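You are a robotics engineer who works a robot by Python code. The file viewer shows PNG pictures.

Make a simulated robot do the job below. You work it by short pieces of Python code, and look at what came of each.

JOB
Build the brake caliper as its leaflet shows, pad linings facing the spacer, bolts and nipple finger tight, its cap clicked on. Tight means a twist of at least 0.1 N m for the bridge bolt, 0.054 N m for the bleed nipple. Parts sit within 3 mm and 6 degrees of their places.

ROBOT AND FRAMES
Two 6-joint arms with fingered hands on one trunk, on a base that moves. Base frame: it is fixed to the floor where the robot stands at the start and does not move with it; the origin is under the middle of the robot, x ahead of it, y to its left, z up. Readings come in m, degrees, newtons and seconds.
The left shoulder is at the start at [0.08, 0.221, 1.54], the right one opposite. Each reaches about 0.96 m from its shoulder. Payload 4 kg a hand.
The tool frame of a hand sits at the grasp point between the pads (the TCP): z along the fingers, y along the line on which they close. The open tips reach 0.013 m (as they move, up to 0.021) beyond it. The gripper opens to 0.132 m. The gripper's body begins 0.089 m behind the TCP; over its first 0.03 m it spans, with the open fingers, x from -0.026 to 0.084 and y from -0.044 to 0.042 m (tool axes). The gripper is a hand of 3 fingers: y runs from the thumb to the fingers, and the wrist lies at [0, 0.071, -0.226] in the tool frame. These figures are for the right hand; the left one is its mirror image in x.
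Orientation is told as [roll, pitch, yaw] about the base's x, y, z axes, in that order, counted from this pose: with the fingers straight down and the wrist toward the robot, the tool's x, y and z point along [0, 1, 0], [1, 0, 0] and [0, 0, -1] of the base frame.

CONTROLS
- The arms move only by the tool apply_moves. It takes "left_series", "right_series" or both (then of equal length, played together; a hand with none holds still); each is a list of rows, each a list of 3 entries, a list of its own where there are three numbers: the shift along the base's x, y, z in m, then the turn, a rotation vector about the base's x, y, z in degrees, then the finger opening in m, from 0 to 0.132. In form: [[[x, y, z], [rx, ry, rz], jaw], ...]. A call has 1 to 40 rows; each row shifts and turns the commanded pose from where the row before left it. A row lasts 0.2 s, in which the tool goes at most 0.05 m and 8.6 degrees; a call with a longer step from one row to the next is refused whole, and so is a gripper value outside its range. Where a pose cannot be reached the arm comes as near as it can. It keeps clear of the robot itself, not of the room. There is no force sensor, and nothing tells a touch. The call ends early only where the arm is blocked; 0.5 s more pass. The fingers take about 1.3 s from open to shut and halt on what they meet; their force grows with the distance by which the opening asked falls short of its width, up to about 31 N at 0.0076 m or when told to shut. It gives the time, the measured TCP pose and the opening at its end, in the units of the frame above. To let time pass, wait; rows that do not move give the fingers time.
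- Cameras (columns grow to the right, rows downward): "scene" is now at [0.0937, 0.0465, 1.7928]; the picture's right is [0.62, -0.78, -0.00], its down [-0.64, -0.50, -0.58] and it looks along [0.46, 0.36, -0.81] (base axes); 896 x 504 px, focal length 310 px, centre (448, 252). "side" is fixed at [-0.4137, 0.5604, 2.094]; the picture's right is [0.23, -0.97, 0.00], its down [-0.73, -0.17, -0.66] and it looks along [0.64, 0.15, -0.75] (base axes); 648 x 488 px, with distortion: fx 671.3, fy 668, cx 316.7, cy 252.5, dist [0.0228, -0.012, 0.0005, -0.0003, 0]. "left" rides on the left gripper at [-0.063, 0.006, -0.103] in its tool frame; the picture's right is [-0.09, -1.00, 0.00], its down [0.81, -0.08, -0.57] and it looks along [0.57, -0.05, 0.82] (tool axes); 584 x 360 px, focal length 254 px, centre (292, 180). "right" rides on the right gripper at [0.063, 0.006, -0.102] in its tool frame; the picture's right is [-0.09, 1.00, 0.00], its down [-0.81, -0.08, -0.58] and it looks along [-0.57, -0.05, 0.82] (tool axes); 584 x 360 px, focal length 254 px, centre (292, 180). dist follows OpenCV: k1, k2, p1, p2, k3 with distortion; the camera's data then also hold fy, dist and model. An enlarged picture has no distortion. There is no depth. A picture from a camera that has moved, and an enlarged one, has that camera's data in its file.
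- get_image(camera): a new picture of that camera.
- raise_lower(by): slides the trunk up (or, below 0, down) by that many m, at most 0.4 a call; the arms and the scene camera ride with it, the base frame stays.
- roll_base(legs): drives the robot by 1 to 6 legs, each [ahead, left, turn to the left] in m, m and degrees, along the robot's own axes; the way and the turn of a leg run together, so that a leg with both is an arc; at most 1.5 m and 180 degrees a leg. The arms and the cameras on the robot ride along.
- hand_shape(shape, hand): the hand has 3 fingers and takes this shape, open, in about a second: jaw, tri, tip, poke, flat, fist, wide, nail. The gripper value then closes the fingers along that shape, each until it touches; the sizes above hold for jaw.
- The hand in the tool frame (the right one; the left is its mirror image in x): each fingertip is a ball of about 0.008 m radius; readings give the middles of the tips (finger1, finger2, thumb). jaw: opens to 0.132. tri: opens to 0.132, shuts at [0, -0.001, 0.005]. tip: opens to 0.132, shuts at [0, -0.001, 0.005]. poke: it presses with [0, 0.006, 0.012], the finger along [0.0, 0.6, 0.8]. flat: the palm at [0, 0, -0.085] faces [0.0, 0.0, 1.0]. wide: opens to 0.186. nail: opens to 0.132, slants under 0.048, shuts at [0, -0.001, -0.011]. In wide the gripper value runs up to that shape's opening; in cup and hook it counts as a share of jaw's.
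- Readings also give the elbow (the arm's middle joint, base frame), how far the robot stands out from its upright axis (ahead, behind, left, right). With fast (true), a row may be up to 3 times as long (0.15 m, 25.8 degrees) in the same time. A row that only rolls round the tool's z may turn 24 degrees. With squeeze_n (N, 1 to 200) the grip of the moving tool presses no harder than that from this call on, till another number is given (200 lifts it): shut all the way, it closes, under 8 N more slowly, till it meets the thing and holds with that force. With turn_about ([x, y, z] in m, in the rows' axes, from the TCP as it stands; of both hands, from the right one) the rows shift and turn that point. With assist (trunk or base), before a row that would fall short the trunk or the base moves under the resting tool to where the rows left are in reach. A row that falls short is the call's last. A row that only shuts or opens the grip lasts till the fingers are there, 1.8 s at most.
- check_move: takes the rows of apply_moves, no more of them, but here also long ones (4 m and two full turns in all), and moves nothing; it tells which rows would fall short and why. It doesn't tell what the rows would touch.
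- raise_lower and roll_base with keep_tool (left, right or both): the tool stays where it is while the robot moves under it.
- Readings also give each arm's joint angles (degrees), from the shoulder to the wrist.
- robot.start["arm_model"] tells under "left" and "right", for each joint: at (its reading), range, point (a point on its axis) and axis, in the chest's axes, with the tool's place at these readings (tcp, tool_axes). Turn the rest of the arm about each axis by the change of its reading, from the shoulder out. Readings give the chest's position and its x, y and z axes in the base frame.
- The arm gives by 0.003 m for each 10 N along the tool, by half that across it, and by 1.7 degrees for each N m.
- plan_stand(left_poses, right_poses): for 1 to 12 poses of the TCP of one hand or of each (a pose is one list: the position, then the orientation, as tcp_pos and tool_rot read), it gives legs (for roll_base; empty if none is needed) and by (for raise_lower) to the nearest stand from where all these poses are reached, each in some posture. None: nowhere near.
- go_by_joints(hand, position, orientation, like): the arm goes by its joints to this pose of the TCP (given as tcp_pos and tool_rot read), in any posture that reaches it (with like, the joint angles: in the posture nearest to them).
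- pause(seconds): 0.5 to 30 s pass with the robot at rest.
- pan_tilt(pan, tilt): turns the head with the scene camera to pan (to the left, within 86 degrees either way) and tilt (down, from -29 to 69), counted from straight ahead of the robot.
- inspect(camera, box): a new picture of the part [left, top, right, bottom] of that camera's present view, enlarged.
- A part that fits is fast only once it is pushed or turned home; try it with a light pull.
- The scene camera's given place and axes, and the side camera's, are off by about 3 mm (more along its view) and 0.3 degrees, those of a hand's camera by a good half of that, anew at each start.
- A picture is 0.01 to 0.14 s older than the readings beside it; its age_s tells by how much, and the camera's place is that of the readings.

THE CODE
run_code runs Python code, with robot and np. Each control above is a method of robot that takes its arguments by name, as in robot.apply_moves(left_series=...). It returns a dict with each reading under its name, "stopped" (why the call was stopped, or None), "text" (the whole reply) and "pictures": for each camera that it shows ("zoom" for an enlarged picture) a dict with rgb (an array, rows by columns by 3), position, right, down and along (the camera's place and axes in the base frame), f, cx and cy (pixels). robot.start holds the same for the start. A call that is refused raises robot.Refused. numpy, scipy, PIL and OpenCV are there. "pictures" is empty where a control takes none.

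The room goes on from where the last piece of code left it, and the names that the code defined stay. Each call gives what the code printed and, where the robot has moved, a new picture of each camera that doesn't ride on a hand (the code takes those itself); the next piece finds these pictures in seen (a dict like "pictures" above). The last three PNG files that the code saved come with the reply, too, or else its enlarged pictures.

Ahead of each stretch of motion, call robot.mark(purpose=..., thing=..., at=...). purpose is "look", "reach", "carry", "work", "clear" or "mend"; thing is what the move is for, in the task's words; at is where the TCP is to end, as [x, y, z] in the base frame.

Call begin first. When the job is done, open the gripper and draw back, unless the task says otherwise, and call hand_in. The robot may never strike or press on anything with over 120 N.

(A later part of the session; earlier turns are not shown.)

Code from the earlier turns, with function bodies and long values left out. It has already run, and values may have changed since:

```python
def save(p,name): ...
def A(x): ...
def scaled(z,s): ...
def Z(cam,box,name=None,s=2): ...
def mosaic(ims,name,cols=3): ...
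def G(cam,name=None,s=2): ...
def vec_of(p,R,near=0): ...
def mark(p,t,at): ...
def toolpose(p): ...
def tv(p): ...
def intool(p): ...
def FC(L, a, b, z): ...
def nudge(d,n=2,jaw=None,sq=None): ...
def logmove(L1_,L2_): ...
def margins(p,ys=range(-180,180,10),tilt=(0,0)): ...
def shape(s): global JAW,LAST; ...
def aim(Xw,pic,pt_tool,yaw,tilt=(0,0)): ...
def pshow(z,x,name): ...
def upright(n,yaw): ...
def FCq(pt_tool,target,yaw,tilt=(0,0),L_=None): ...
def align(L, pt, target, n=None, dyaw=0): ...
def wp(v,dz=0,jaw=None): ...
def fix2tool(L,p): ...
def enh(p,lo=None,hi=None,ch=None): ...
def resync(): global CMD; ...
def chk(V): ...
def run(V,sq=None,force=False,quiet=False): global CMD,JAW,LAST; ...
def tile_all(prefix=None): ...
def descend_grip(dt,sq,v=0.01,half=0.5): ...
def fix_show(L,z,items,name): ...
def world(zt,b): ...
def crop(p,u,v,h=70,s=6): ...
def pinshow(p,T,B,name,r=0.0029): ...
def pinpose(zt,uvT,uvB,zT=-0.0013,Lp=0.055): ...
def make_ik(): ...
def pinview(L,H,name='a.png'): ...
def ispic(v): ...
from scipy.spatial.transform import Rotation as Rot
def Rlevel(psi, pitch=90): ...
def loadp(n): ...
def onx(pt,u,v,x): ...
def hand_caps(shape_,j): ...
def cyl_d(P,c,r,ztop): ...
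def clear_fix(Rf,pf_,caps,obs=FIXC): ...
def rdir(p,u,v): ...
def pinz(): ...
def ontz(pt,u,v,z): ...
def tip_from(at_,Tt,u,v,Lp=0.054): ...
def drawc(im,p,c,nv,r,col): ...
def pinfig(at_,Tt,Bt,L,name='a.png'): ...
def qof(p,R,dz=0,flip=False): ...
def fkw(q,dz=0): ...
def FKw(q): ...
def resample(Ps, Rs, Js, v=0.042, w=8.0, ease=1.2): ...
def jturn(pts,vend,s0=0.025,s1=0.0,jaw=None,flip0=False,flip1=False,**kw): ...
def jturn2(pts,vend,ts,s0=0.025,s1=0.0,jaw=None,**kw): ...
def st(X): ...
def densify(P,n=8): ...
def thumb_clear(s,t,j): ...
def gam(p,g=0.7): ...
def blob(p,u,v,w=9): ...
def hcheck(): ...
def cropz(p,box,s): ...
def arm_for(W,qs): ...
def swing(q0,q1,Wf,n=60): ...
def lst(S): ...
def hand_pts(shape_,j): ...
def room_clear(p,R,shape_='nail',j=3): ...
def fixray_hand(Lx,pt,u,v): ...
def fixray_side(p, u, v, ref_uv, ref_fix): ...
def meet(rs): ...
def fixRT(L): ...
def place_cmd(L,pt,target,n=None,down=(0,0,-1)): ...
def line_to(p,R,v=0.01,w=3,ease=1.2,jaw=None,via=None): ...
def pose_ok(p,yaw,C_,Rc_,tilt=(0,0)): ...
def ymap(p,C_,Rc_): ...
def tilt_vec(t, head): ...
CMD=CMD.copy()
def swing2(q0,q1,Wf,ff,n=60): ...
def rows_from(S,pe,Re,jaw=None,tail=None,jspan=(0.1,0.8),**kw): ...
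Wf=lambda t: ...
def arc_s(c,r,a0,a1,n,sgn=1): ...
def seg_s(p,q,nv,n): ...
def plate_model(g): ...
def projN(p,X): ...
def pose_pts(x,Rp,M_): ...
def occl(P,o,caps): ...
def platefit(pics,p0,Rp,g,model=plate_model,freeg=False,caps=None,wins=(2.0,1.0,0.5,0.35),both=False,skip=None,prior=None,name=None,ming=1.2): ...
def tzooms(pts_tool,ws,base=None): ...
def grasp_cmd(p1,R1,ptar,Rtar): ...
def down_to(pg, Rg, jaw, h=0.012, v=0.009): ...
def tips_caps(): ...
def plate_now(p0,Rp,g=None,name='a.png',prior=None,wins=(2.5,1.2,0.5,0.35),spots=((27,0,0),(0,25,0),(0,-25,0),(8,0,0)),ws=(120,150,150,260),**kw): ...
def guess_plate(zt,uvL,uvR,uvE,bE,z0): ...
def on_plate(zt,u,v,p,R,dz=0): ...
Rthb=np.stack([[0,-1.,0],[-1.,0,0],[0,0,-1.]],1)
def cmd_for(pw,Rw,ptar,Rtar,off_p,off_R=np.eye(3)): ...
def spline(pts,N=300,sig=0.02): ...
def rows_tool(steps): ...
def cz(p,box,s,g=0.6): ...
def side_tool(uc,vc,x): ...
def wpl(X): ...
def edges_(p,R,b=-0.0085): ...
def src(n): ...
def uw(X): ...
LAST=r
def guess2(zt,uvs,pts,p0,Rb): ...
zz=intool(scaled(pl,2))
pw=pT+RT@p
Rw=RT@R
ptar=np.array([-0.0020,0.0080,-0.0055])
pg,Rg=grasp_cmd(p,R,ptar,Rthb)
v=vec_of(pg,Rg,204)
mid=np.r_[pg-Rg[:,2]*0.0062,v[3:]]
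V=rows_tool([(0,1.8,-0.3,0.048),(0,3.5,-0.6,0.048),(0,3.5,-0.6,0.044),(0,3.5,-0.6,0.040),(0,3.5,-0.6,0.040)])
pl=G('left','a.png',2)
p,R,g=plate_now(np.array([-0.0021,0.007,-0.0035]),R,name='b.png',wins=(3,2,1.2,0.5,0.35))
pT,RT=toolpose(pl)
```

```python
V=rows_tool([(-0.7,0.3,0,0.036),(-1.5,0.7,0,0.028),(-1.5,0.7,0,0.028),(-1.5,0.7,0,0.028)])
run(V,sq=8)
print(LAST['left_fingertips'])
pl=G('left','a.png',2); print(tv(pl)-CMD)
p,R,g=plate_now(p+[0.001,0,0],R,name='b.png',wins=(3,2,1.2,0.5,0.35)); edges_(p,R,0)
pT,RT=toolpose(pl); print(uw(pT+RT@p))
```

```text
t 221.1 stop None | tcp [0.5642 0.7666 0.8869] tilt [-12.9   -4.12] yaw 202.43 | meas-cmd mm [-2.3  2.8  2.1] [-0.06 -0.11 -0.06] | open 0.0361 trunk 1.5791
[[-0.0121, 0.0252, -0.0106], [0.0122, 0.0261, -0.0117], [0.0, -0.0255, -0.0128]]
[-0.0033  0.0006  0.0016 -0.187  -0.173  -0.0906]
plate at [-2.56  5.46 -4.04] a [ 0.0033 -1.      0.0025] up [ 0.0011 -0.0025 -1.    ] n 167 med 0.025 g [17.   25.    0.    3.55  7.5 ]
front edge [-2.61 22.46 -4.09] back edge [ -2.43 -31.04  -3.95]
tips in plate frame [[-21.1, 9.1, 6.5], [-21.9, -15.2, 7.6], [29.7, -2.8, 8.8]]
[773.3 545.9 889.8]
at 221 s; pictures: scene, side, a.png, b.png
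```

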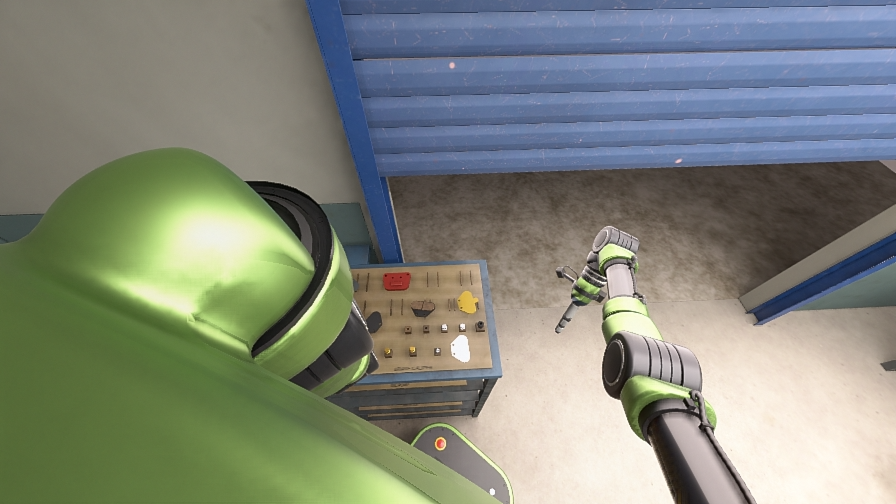

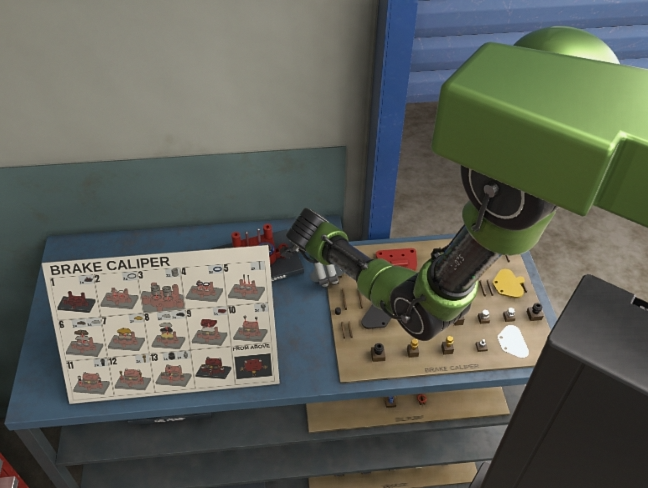

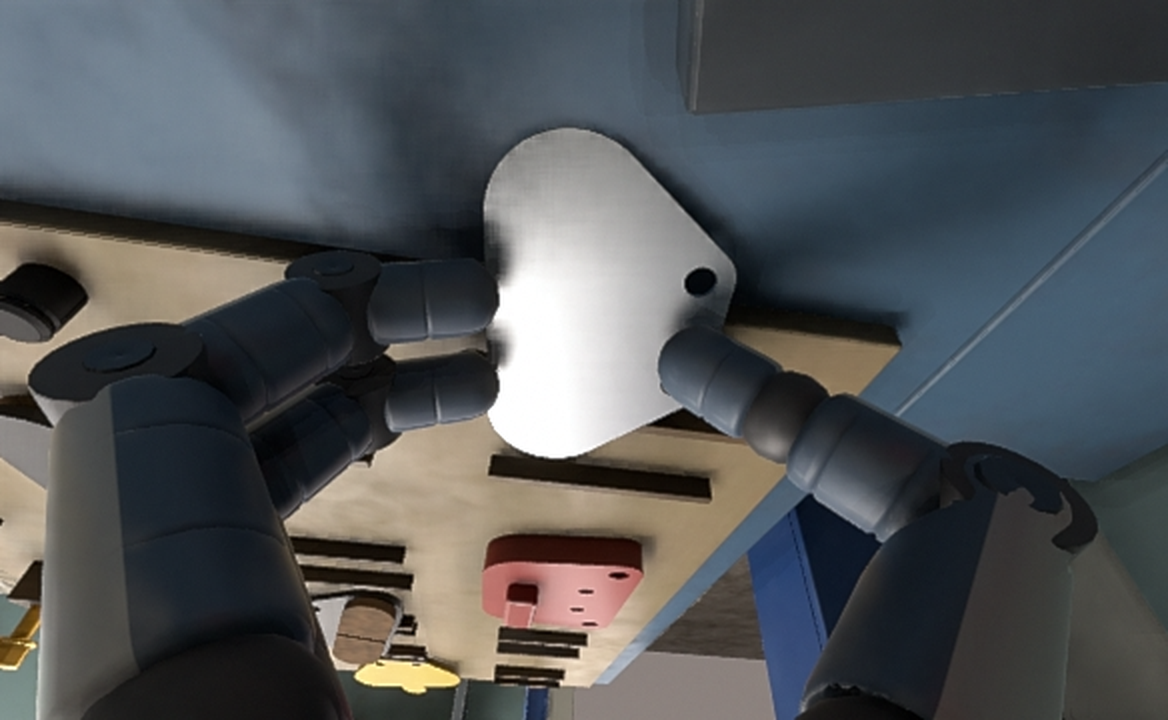

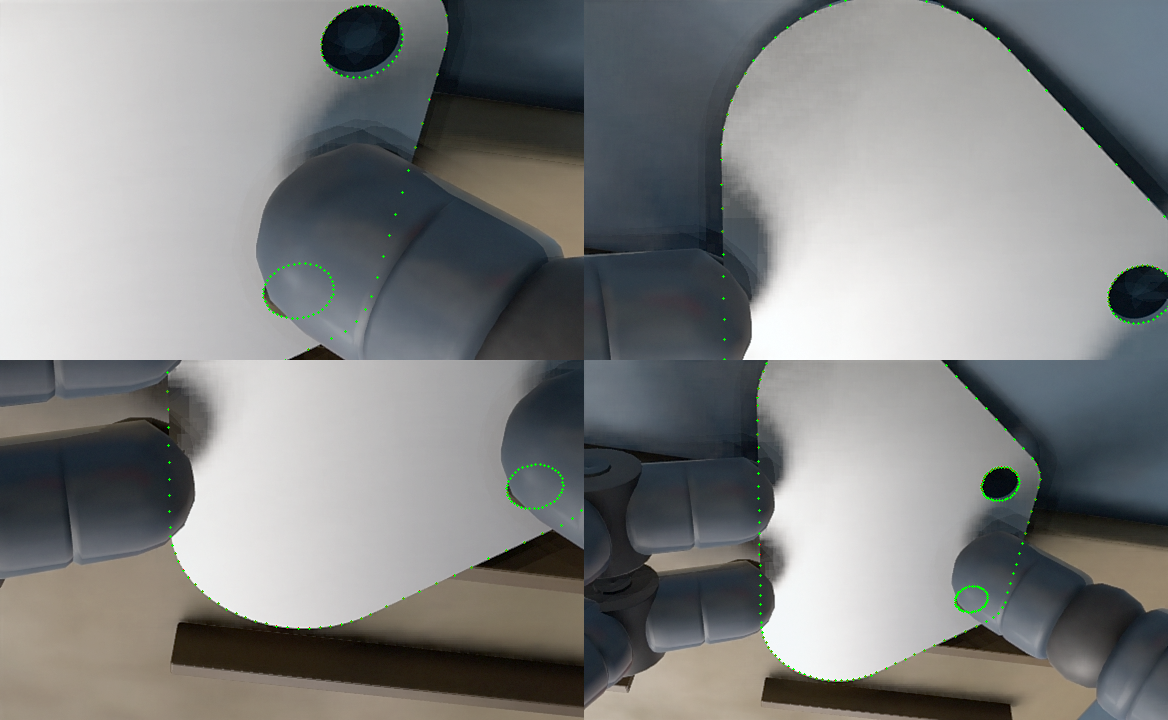

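```python
V=rows_tool([(0,0,-0.8,0.028),(0,0,-1.8,0.028),(0,0,-3.2,0.028),(0,0,-6,0.028),(0,0,-10,0.028)])
run(V,sq=8)
print(LAST['left_fingertips'])
pl=G('left','a.png',2); print(tv(pl)-CMD)
p,R,g=plate_now(p,R,name='b.png',wins=(3,2,1.2,0.5,0.35)); edges_(p,R,0)
pT,RT=toolpose(pl); print(uw(pT+RT@p))
```

```text
t 222.8 stop None | tcp [0.5619 0.7677 0.8943] tilt [-13.03  -4.07] yaw 202.44 | meas-cmd mm [-3.9  1.7 -0.2] [-0.19 -0.06 -0.04] | open 0.0269 trunk 1.5791
[[-0.0118, 0.0219, -0.0109], [0.0118, 0.0215, -0.0109], [-0.0003, -0.0227, -0.0121]]
[-0.0047  0.0007  0.0004 -0.2216  0.0476 -0.0786]
plate at [-3.96  7.69 -4.42] a [ 0.0048 -0.9862 -0.1655] up [-0.0757  0.1646 -0.9834] n 92 med 0.114 g [17.   25.    0.    3.55  7.5 ]
front edge [-4.05 24.45 -1.61] back edge [ -3.79 -28.31 -10.46]
tips in plate frame [[-14.3, 6.7, 9.5], [-13.8, -16.9, 7.6], [30.0, -4.1, 2.5]]
[769.9 550.1 898.5]
at 223 s; pictures: scene, side, a.png, b.png
```

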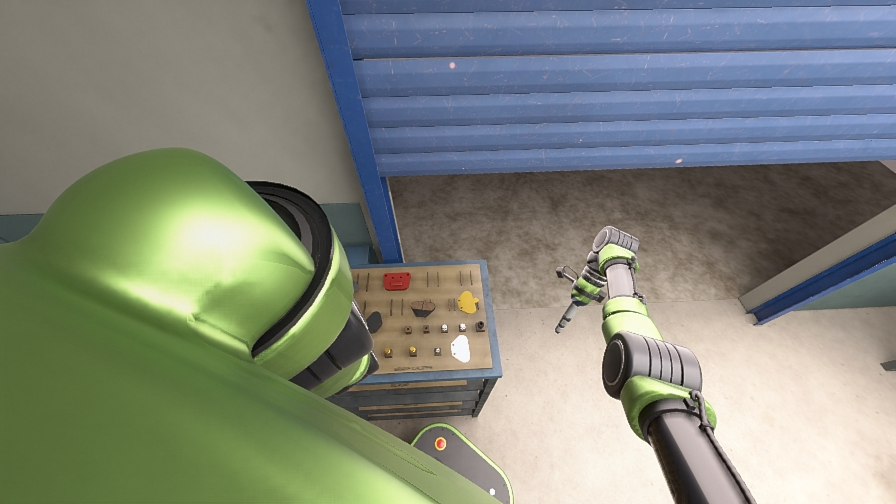

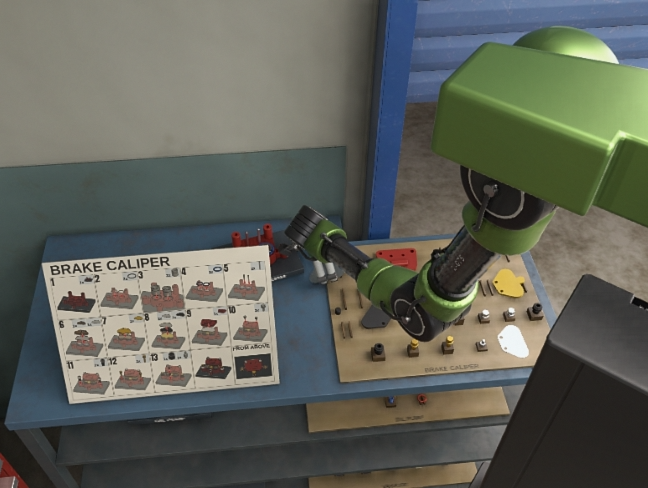

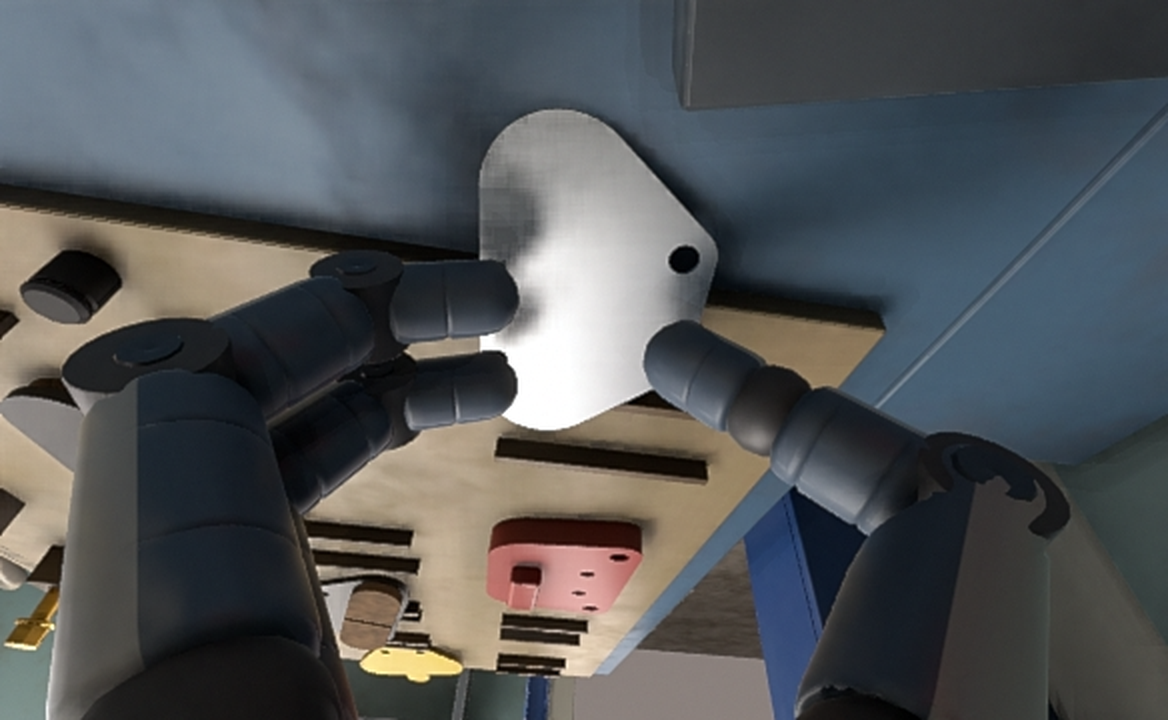

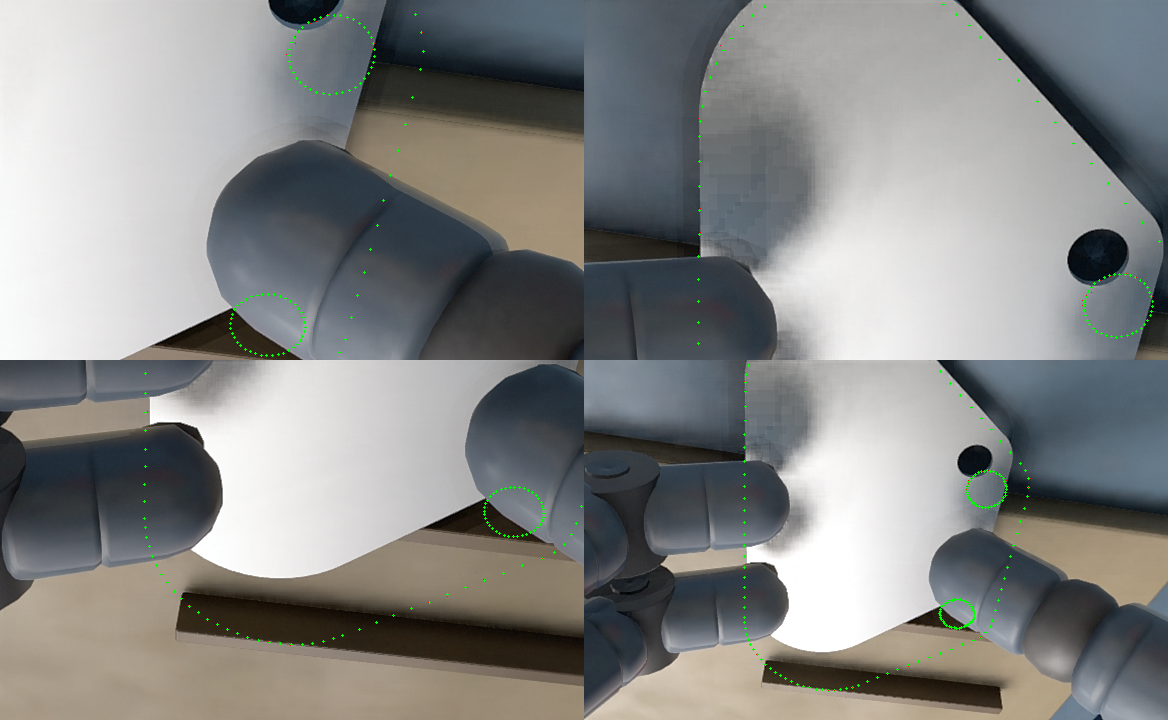

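```python
zz=intool(scaled(pl,2))
p,R=guess2(zz,[(684,259),(556,109),(548,430)],[(29,14,0),(0,42,0),(0,-42,0)],[-0.004,0.008,0.004],Rthb)
p,R,g=plate_now(p,R,name='b.png',wins=(3,2,1.2,0.5,0.35)); edges_(p,R,0)
pT,RT=toolpose(pl); pw=pT+RT@p; Rw=RT@R
print(uw(pw),np.degrees(np.arctan2(Rw[1,0],Rw[0,0])))
z2=Z('left',[215,160,275,205],None,2); save(gam(z2,0.55),'a.png')
z1=Z('left',[310,145,380,200],None,2); save(gam(z1,0.55),'c.png')
```

```text
plate at [-4.28  8.18  4.53] a [ 0.017  -0.9998 -0.0071] up [ 0.01    0.0073 -0.9999] n 158 med 0.021 g [17.   25.    0.    3.55  7.5 ]
front edge [-4.56 25.18  4.65] back edge [ -3.66 -28.31   4.27]
tips in plate frame [[-15.0, 7.0, 15.5], [-14.2, -16.6, 15.7], [29.8, -3.7, 16.5]]
[769.3 548.2 889.7] 21.405984182853217
at 223 s; pictures: b.png, a.png, c.png
```

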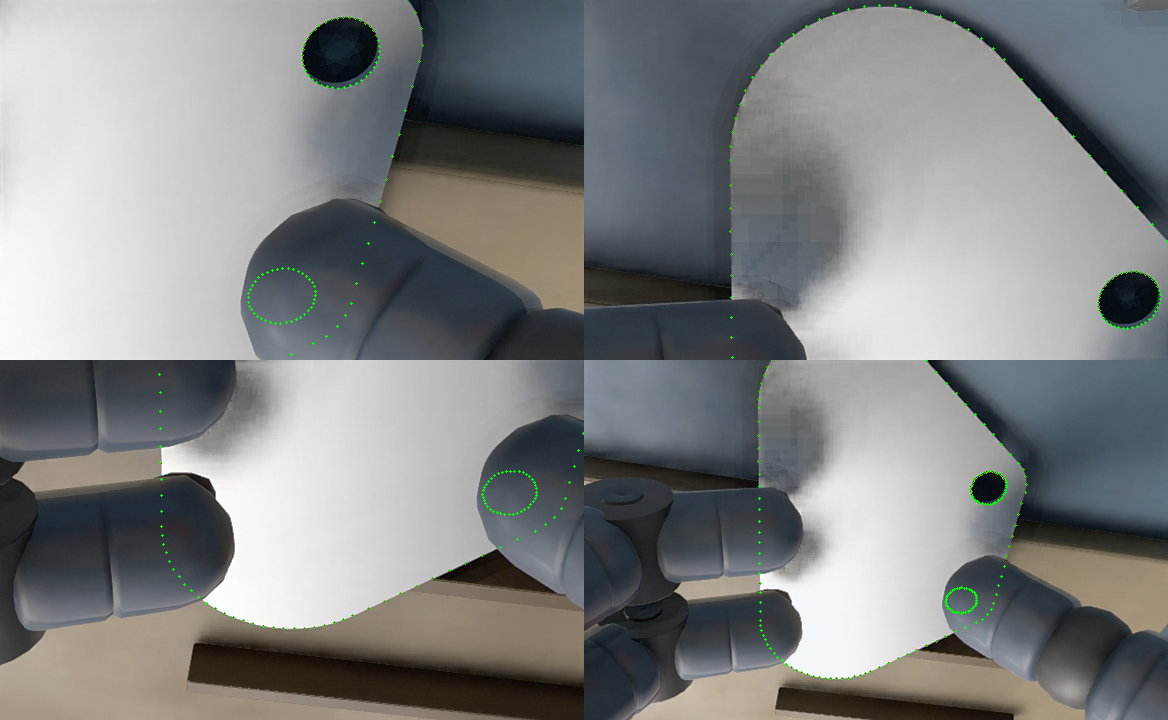

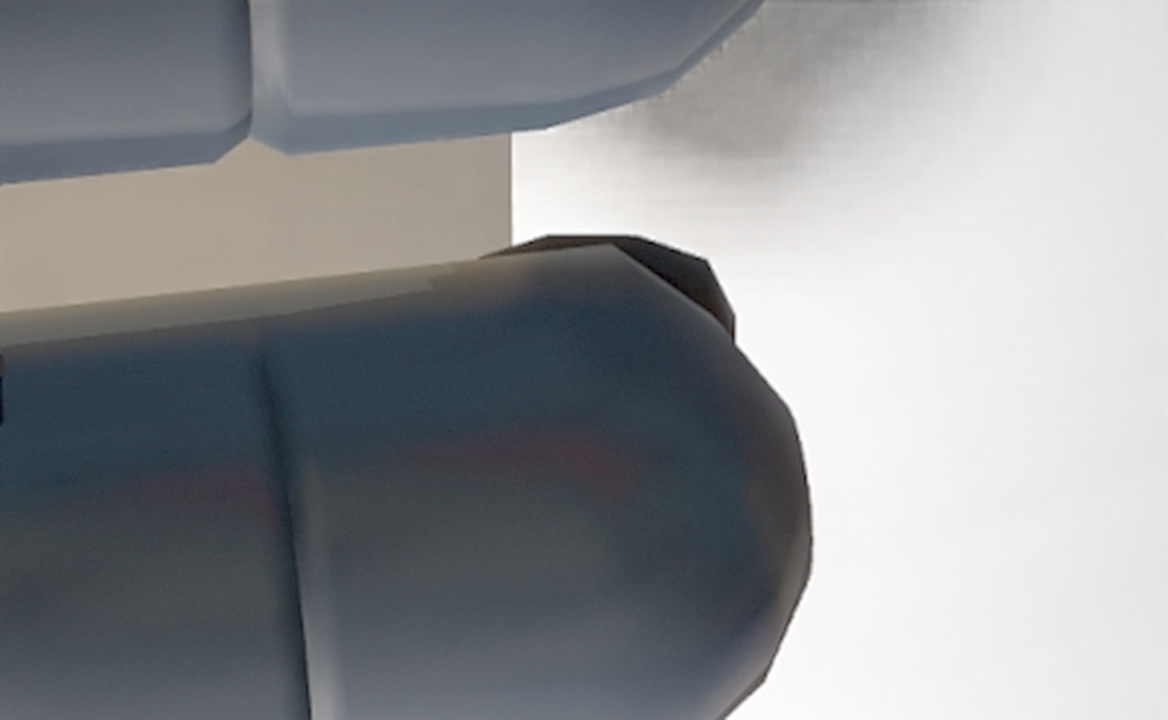

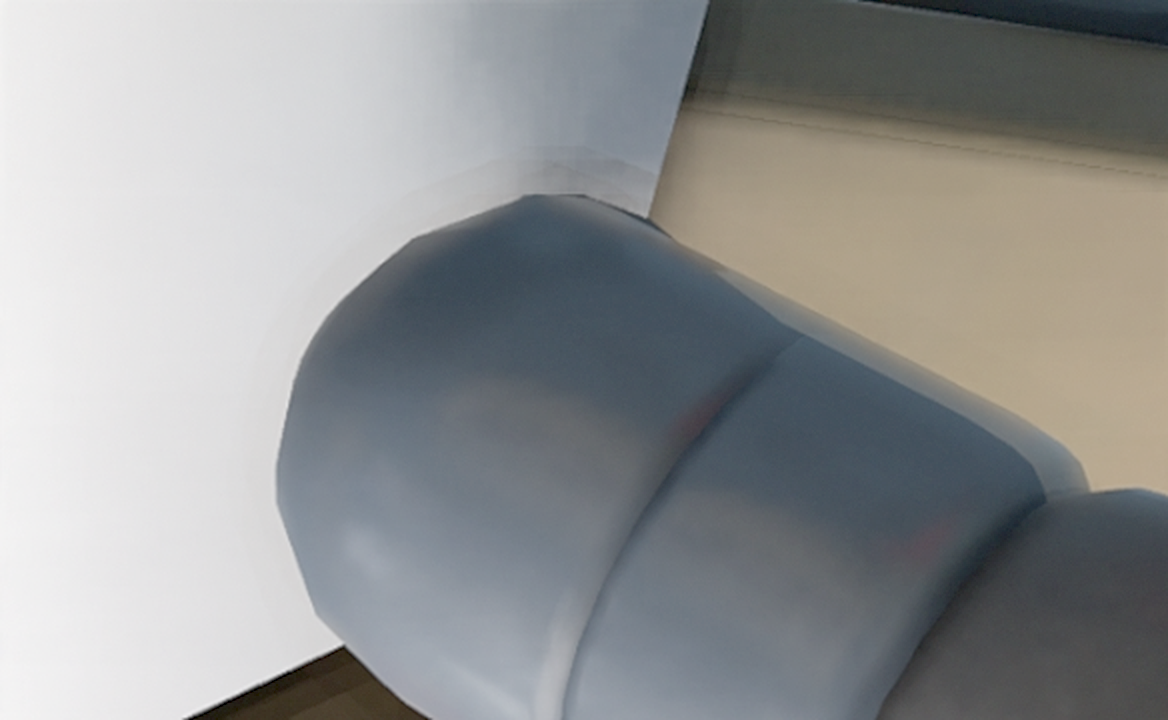

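```python
print('tilt',np.degrees(np.arccos(Rw[2,2])))
# plate as it should sit in the tool frame: back edge 1.0 deg lower than the front
Rt_=Rot.from_rotvec(np.radians([-1.0,0,0])).as_matrix()@Rthb
print(Rt_[:,0])
ptar=np.array([-0.0020,0.0075,-0.0048])
pg,Rg=grasp_cmd(p,R,ptar,Rt_)
v=vec_of(pg,Rg,204); mid=np.r_[pg-Rg[:,2]*0.007,v[3:]]
V=np.array([np.r_[(CMD+mid)/2,0.040],np.r_[mid,0.048],np.r_[mid,0.048],np.r_[pg-Rg[:,2]*0.003,v[3:],0.048],np.r_[v,0.048]])
print(V.round(4))
```

```text
tilt 13.047746011145735
[ 0.     -0.9998  0.0175]
[[  0.5651   0.7666   0.8933 -12.3137  -4.5644 202.0813   0.04  ]
 [  0.5644   0.7671   0.892  -11.7821  -5.1186 201.6745   0.048 ]
 [  0.5644   0.7671   0.892  -11.7821  -5.1186 201.6745   0.048 ]
 [  0.5648   0.7663   0.8881 -11.7821  -5.1186 201.6745   0.048 ]
 [  0.565    0.7657   0.8851 -11.7821  -5.1186 201.6745   0.048 ]]
at 223 s; pictures: none, as the robot has not moved
```

```python
mark('mend','shim',pg)
run(V,sq=8)
print(LAST['left_fingertips'])
pl=G('left','a.png',2); print(tv(pl)-CMD)
p,R,g=plate_now(ptar+[0,0,0.001],Rt_,name='b.png',wins=(3,2,1.2,0.5,0.35)); edges_(p,R,0)
```

```text
t 224.2 stop None | tcp [0.5615 0.7681 0.8863] tilt [-12.13  -5.49] yaw 201.73 | meas-cmd mm [-3.5  2.4  1.2] [-0.35 -0.37  0.06] | open 0.0475 trunk 1.5791
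[[-0.0119, 0.0317, -0.0112], [0.0126, 0.0322, -0.0104], [-0.0001, -0.0318, -0.0118]]
[-0.0038  0.0007  0.0017 -0.3205 -0.1857 -0.0503]
plate at [-1.5   8.38 -3.26] a [-0.0009 -0.9997  0.0227] up [ 0.0042 -0.0227 -0.9997] n 257 med 0.025 g [17.   25.    0.    3.55  7.5 ]
front edge [-1.49 25.38 -3.65] back edge [ -1.54 -28.11  -2.43]
tips in plate frame [[-24.8, 10.0, 7.3], [-25.3, -14.5, 6.6], [38.7, -1.8, 9.4]]
at 224 s; pictures: scene, side, a.png, b.png
```

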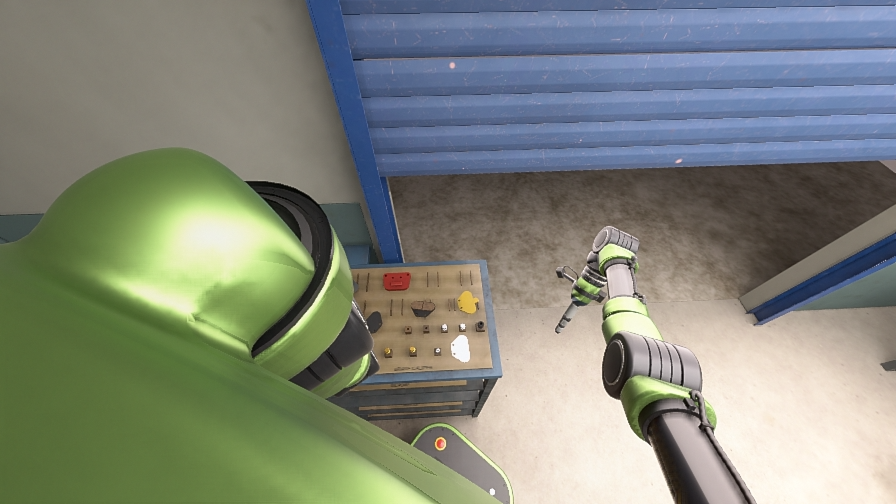

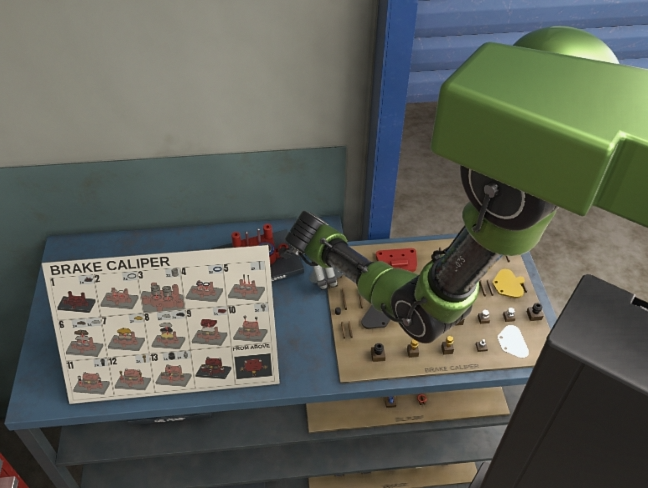

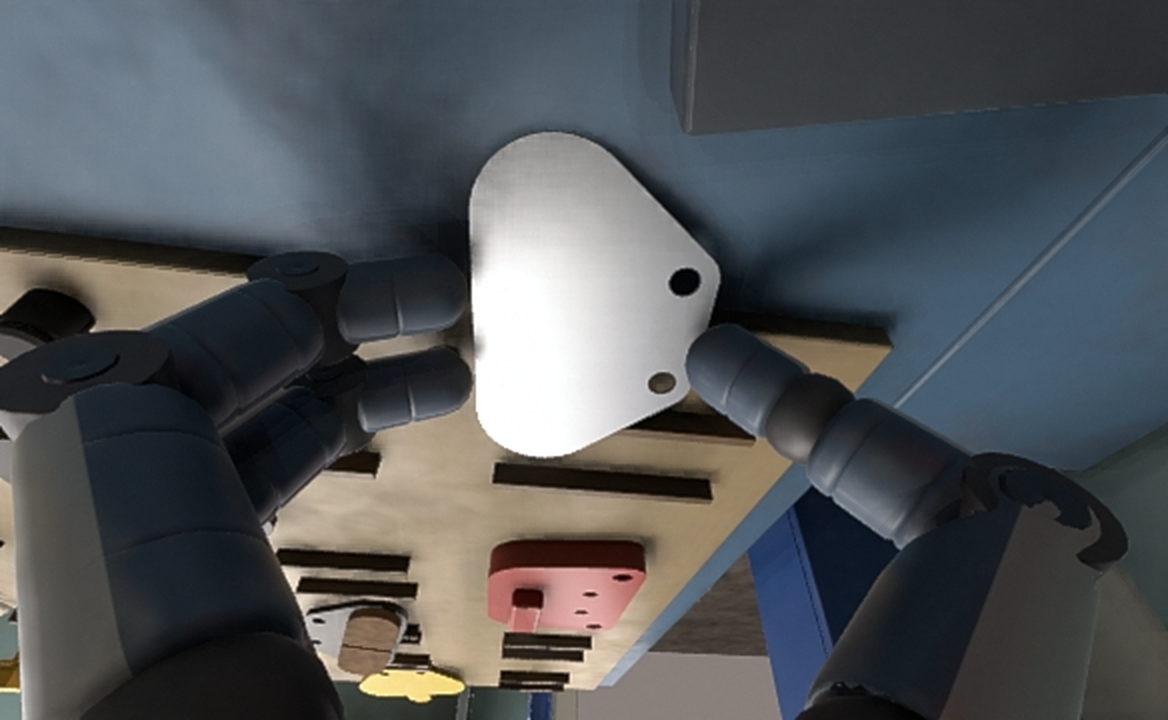

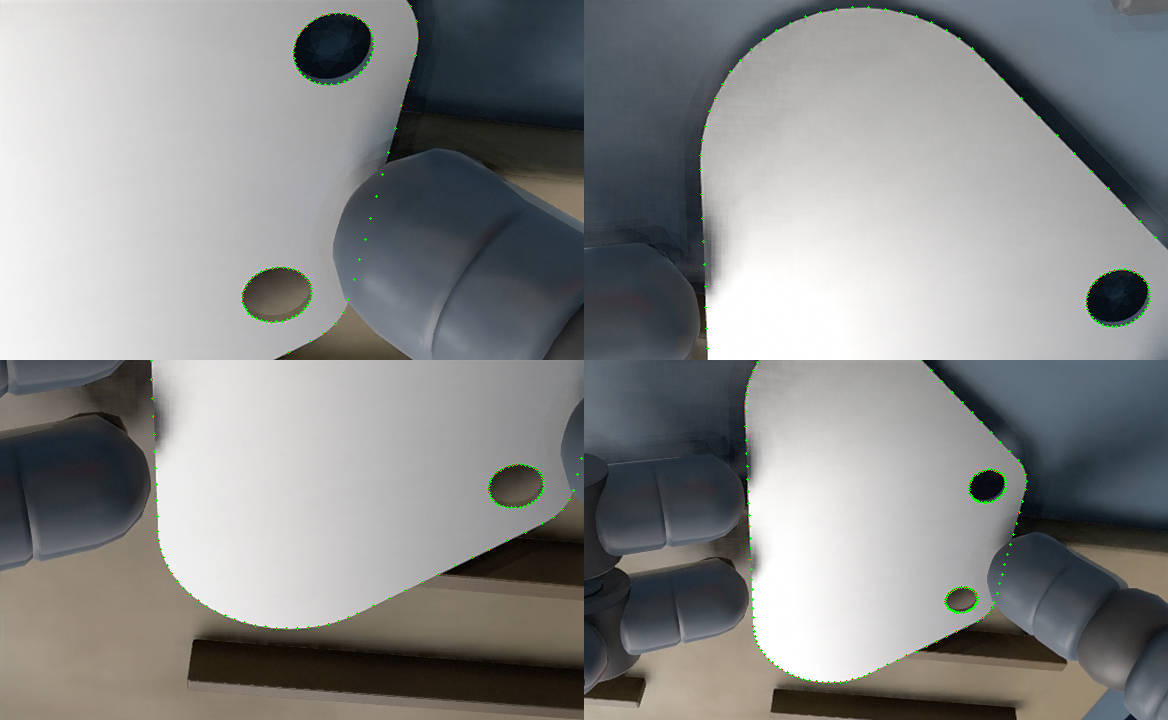

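```python
V=rows_tool([(0,1.5,0,0.048),(0,3.0,0,0.044),(0,3.0,0,0.040),(0,3.0,-0.2,0.036),(0,3.0,-0.3,0.030),(0,3.0,-0.3,0.030),(0,3.0,-0.5,0.030),(0,3.0,-0.7,0.030)])
run(V,sq=8)
print(LAST['left_fingertips'])
pl=G('left','a.png',2); print(tv(pl)-CMD)
p,R,g=plate_now(p+[0,-0.003,-0.0005],R,name='b.png',wins=(3,2,1.2,0.5,0.35)); edges_(p,R,0)
pT,RT=toolpose(pl); print(uw(pT+RT@p))
zF=Z('left',[205,120,295,215],None,2); save(gam(zF,0.55),'c.png')
```

```text
t 226.5 stop None | tcp [0.5581 0.766  0.886 ] tilt [-12.11  -5.27] yaw 201.75 | meas-cmd mm [-4.1  1.3  0.2] [-0.33 -0.15  0.08] | open 0.0411 trunk 1.5791
[[-0.0122, 0.0286, -0.0109], [0.0118, 0.0287, -0.0106], [-0.0001, -0.0284, -0.0132]]
[-0.0029  0.0018  0.0014 -0.363  -0.1836  0.0359]
plate at [-6.24  6.27 -9.44] a [ 0.0561 -0.9914  0.1184] up [ 0.0564 -0.1153 -0.9917] n 128 med 0.087 g [17.   25.    0.    3.55  7.5 ]
front edge [ -7.2   23.12 -11.45] back edge [ -4.2  -29.92  -5.11]
tips in plate frame [[-23.9, 4.1, -1.6], [-22.6, -19.8, -0.5], [33.0, -4.3, 7.9]]
[769.2 554.  894.9]
at 227 s; pictures: scene, side, a.png, b.png, c.png
```

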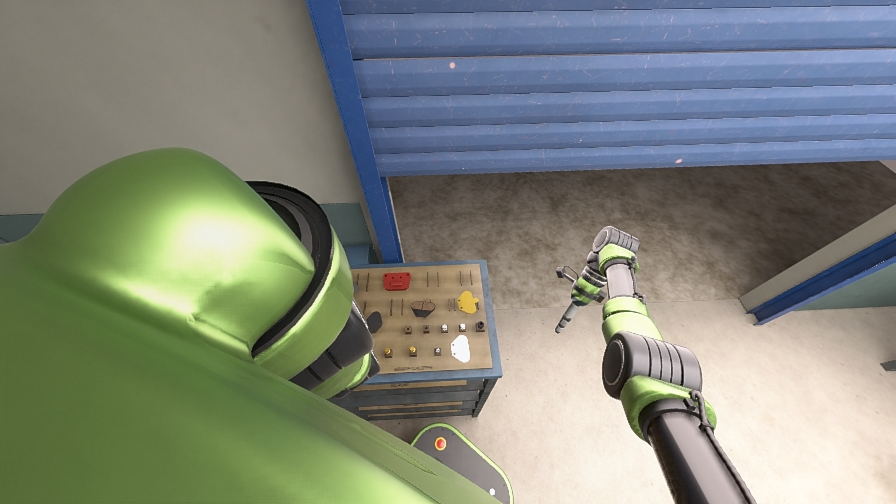

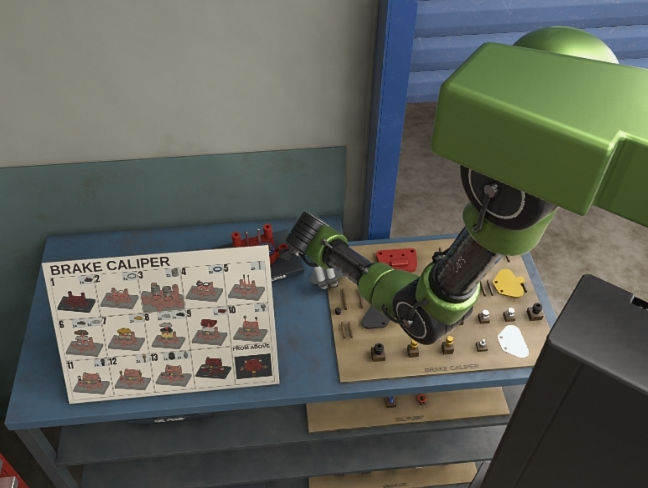

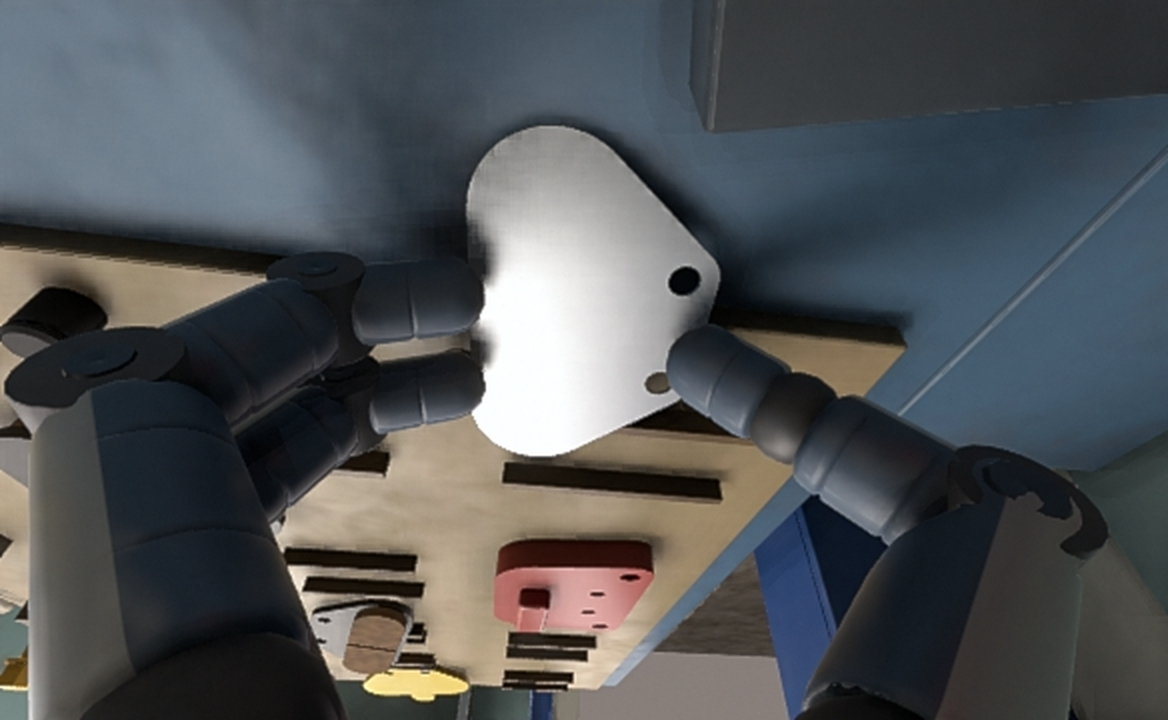

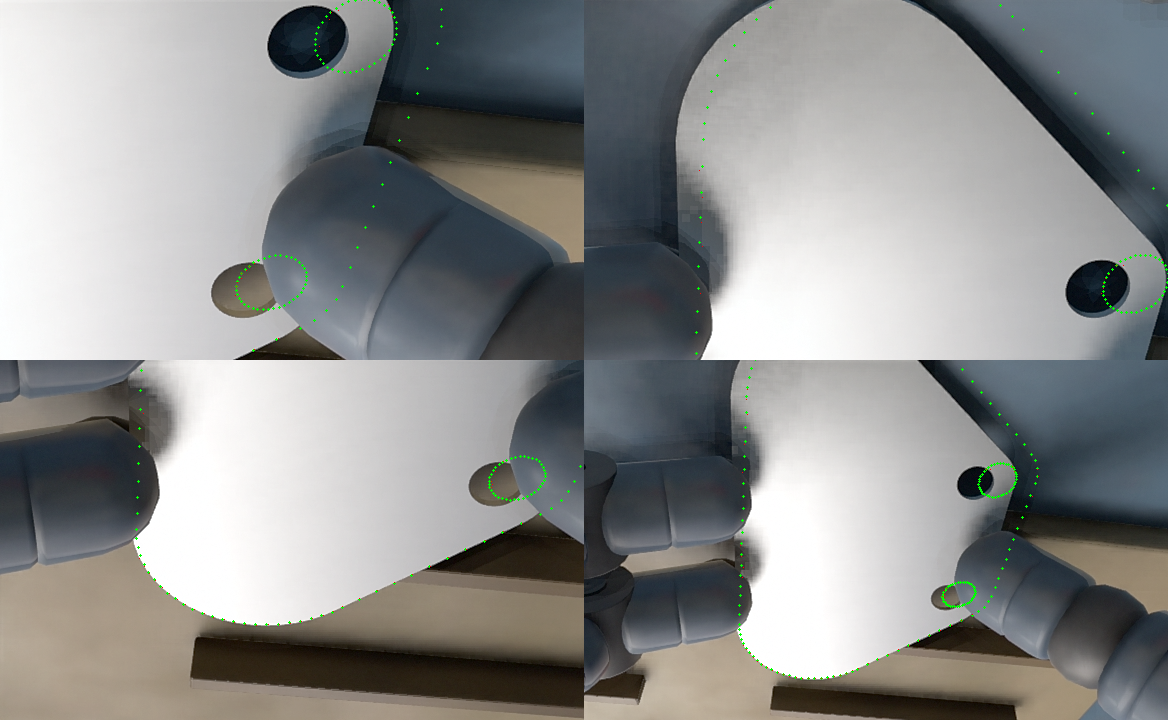

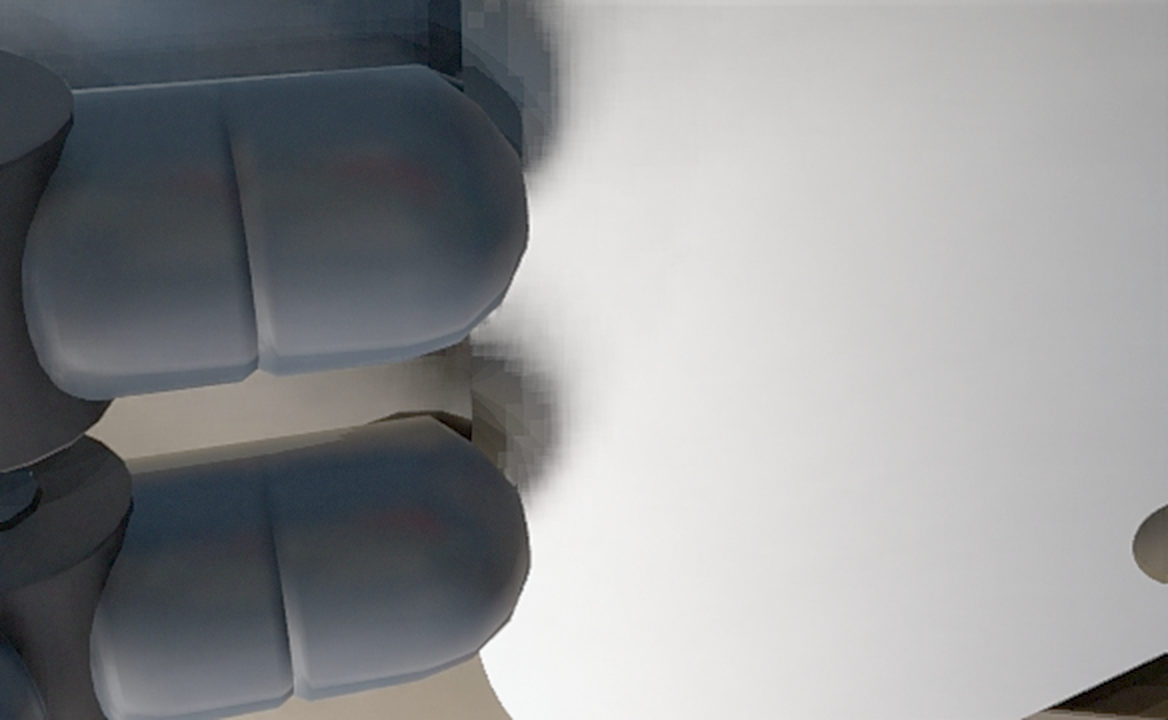

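```python
p,R,g=plate_now(np.array([-0.002,0.0088,-0.0035]),Rt_,name='b.png',wins=(2,1.2,0.5,0.35)); edges_(p,R,0)
pT,RT=toolpose(pl); print(uw(pT+RT@p))
zT=Z('left',[315,145,385,200],None,2); save(gam(zT,0.55),'c.png')
```

```text
plate at [-2.77  9.1  -4.29] a [ 0.0163 -0.9997  0.0176] up [ 0.0062 -0.0175 -0.9998] n 217 med 0.025 g [17.   25.    0.    3.55  7.5 ]
front edge [-3.05 26.09 -4.58] back edge [ -2.18 -27.39  -3.64]
tips in plate frame [[-21.1, 8.7, 6.2], [-20.8, -15.3, 6.0], [36.1, -2.4, 9.6]]
[766.6 549.3 890.6]
at 227 s; pictures: b.png, c.png
```

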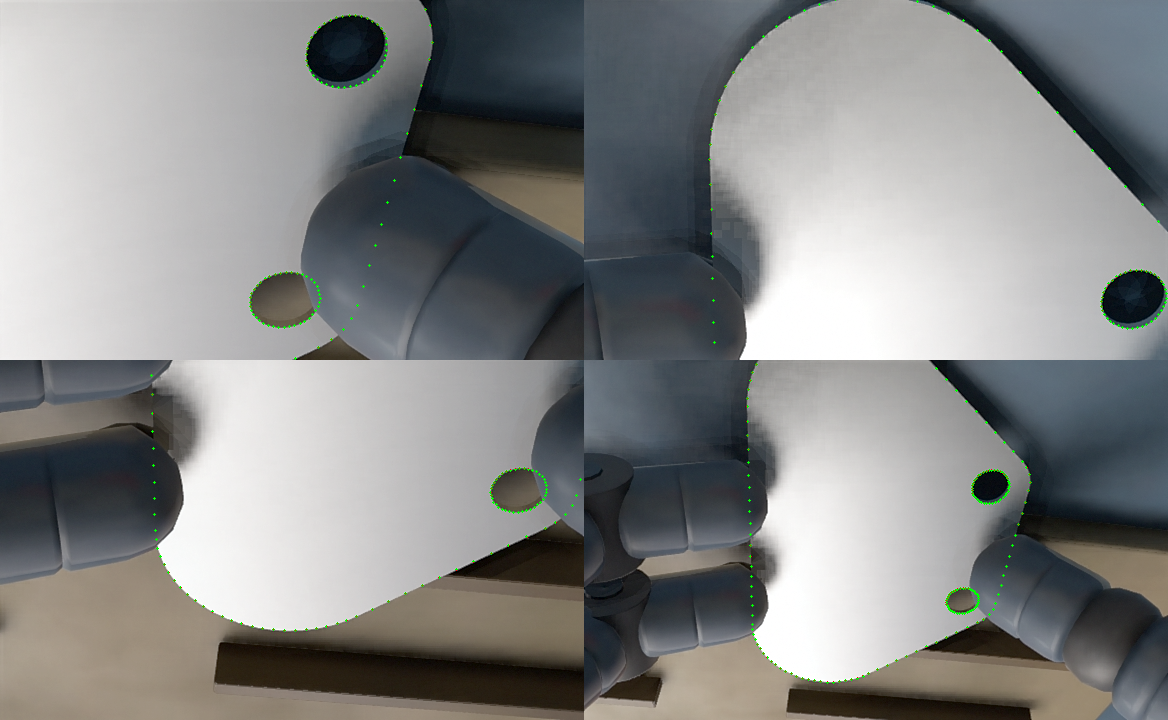

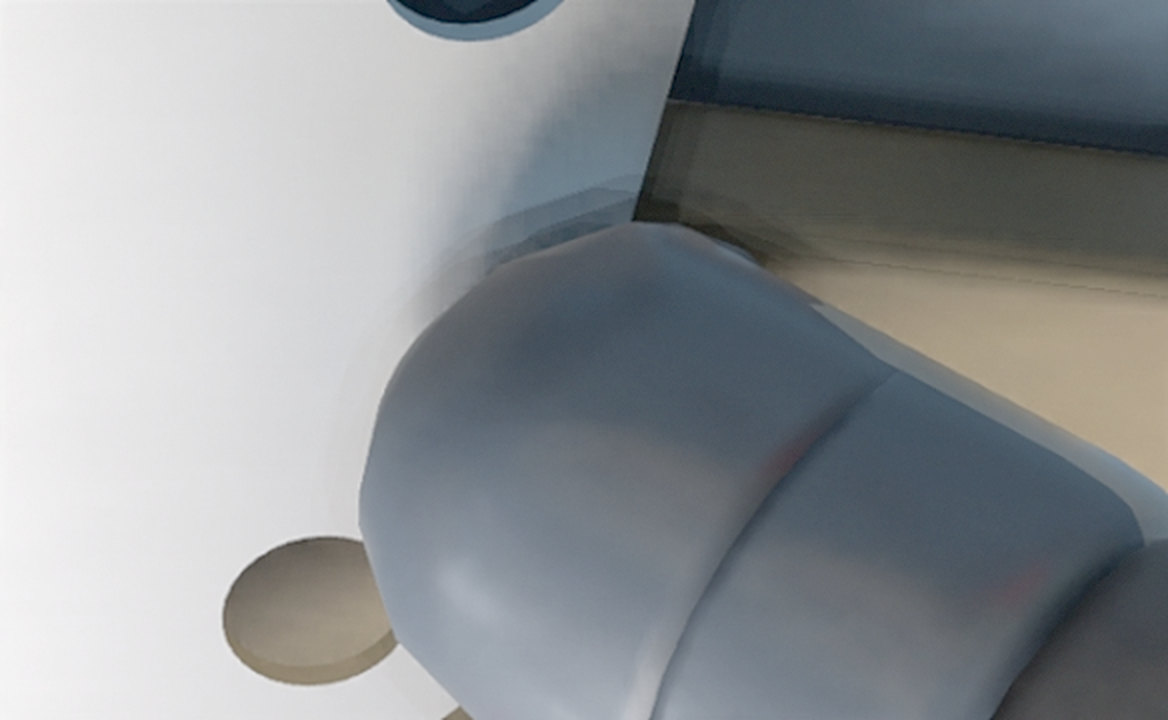

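```python
p_on,R_on=p,R; zF_on=zF; zT_on=zT
V=rows_tool([(0,0,-0.25*k,0.030) for k in range(1,11)])
run(V,sq=8)
print(LAST['left_fingertips'])
pl=G('left','a.png',2); print(tv(pl)-CMD)
p,R,g=plate_now(p+[0,-0.0005,0.0005],R,name='b.png',wins=(2.5,1.2,0.5,0.35)); edges_(p,R,0)
pT,RT=toolpose(pl); print(uw(pT+RT@p))
zF=Z('left',[205,120,295,215],None,2); zT=Z('left',[315,145,385,200],None,2)
mosaic([gam(z,0.55)['rgb'][::2,::2] for z in (zF_on,zT_on,zF,zT)],'c.png',2)
```

```text
t 228.8 stop None | tcp [0.5584 0.7673 0.8905] tilt [-12.11  -5.27] yaw 201.75 | meas-cmd mm [-3.5  2.1  2.3] [-0.33 -0.15  0.08] | open 0.0408 trunk 1.5791
[[-0.0122, 0.0286, -0.0109], [0.0118, 0.0287, -0.0106], [-0.0001, -0.0284, -0.0132]]
[-0.0029  0.0014  0.003  -0.3873 -0.1443  0.0534]
plate at [-2.77  9.12 -4.27] a [ 0.0164 -0.9997  0.0169] up [ 0.0056 -0.0168 -0.9998] n 218 med 0.025 g [17.   25.    0.    3.55  7.5 ]
front edge [-3.05 26.11 -4.55] back edge [ -2.17 -27.37  -3.65]
tips in plate frame [[-21.0, 8.7, 6.2], [-20.7, -15.3, 6.1], [36.1, -2.4, 9.6]]
[766.5 549.5 894.7]
at 229 s; pictures: scene, side, a.png, b.png, c.png
```

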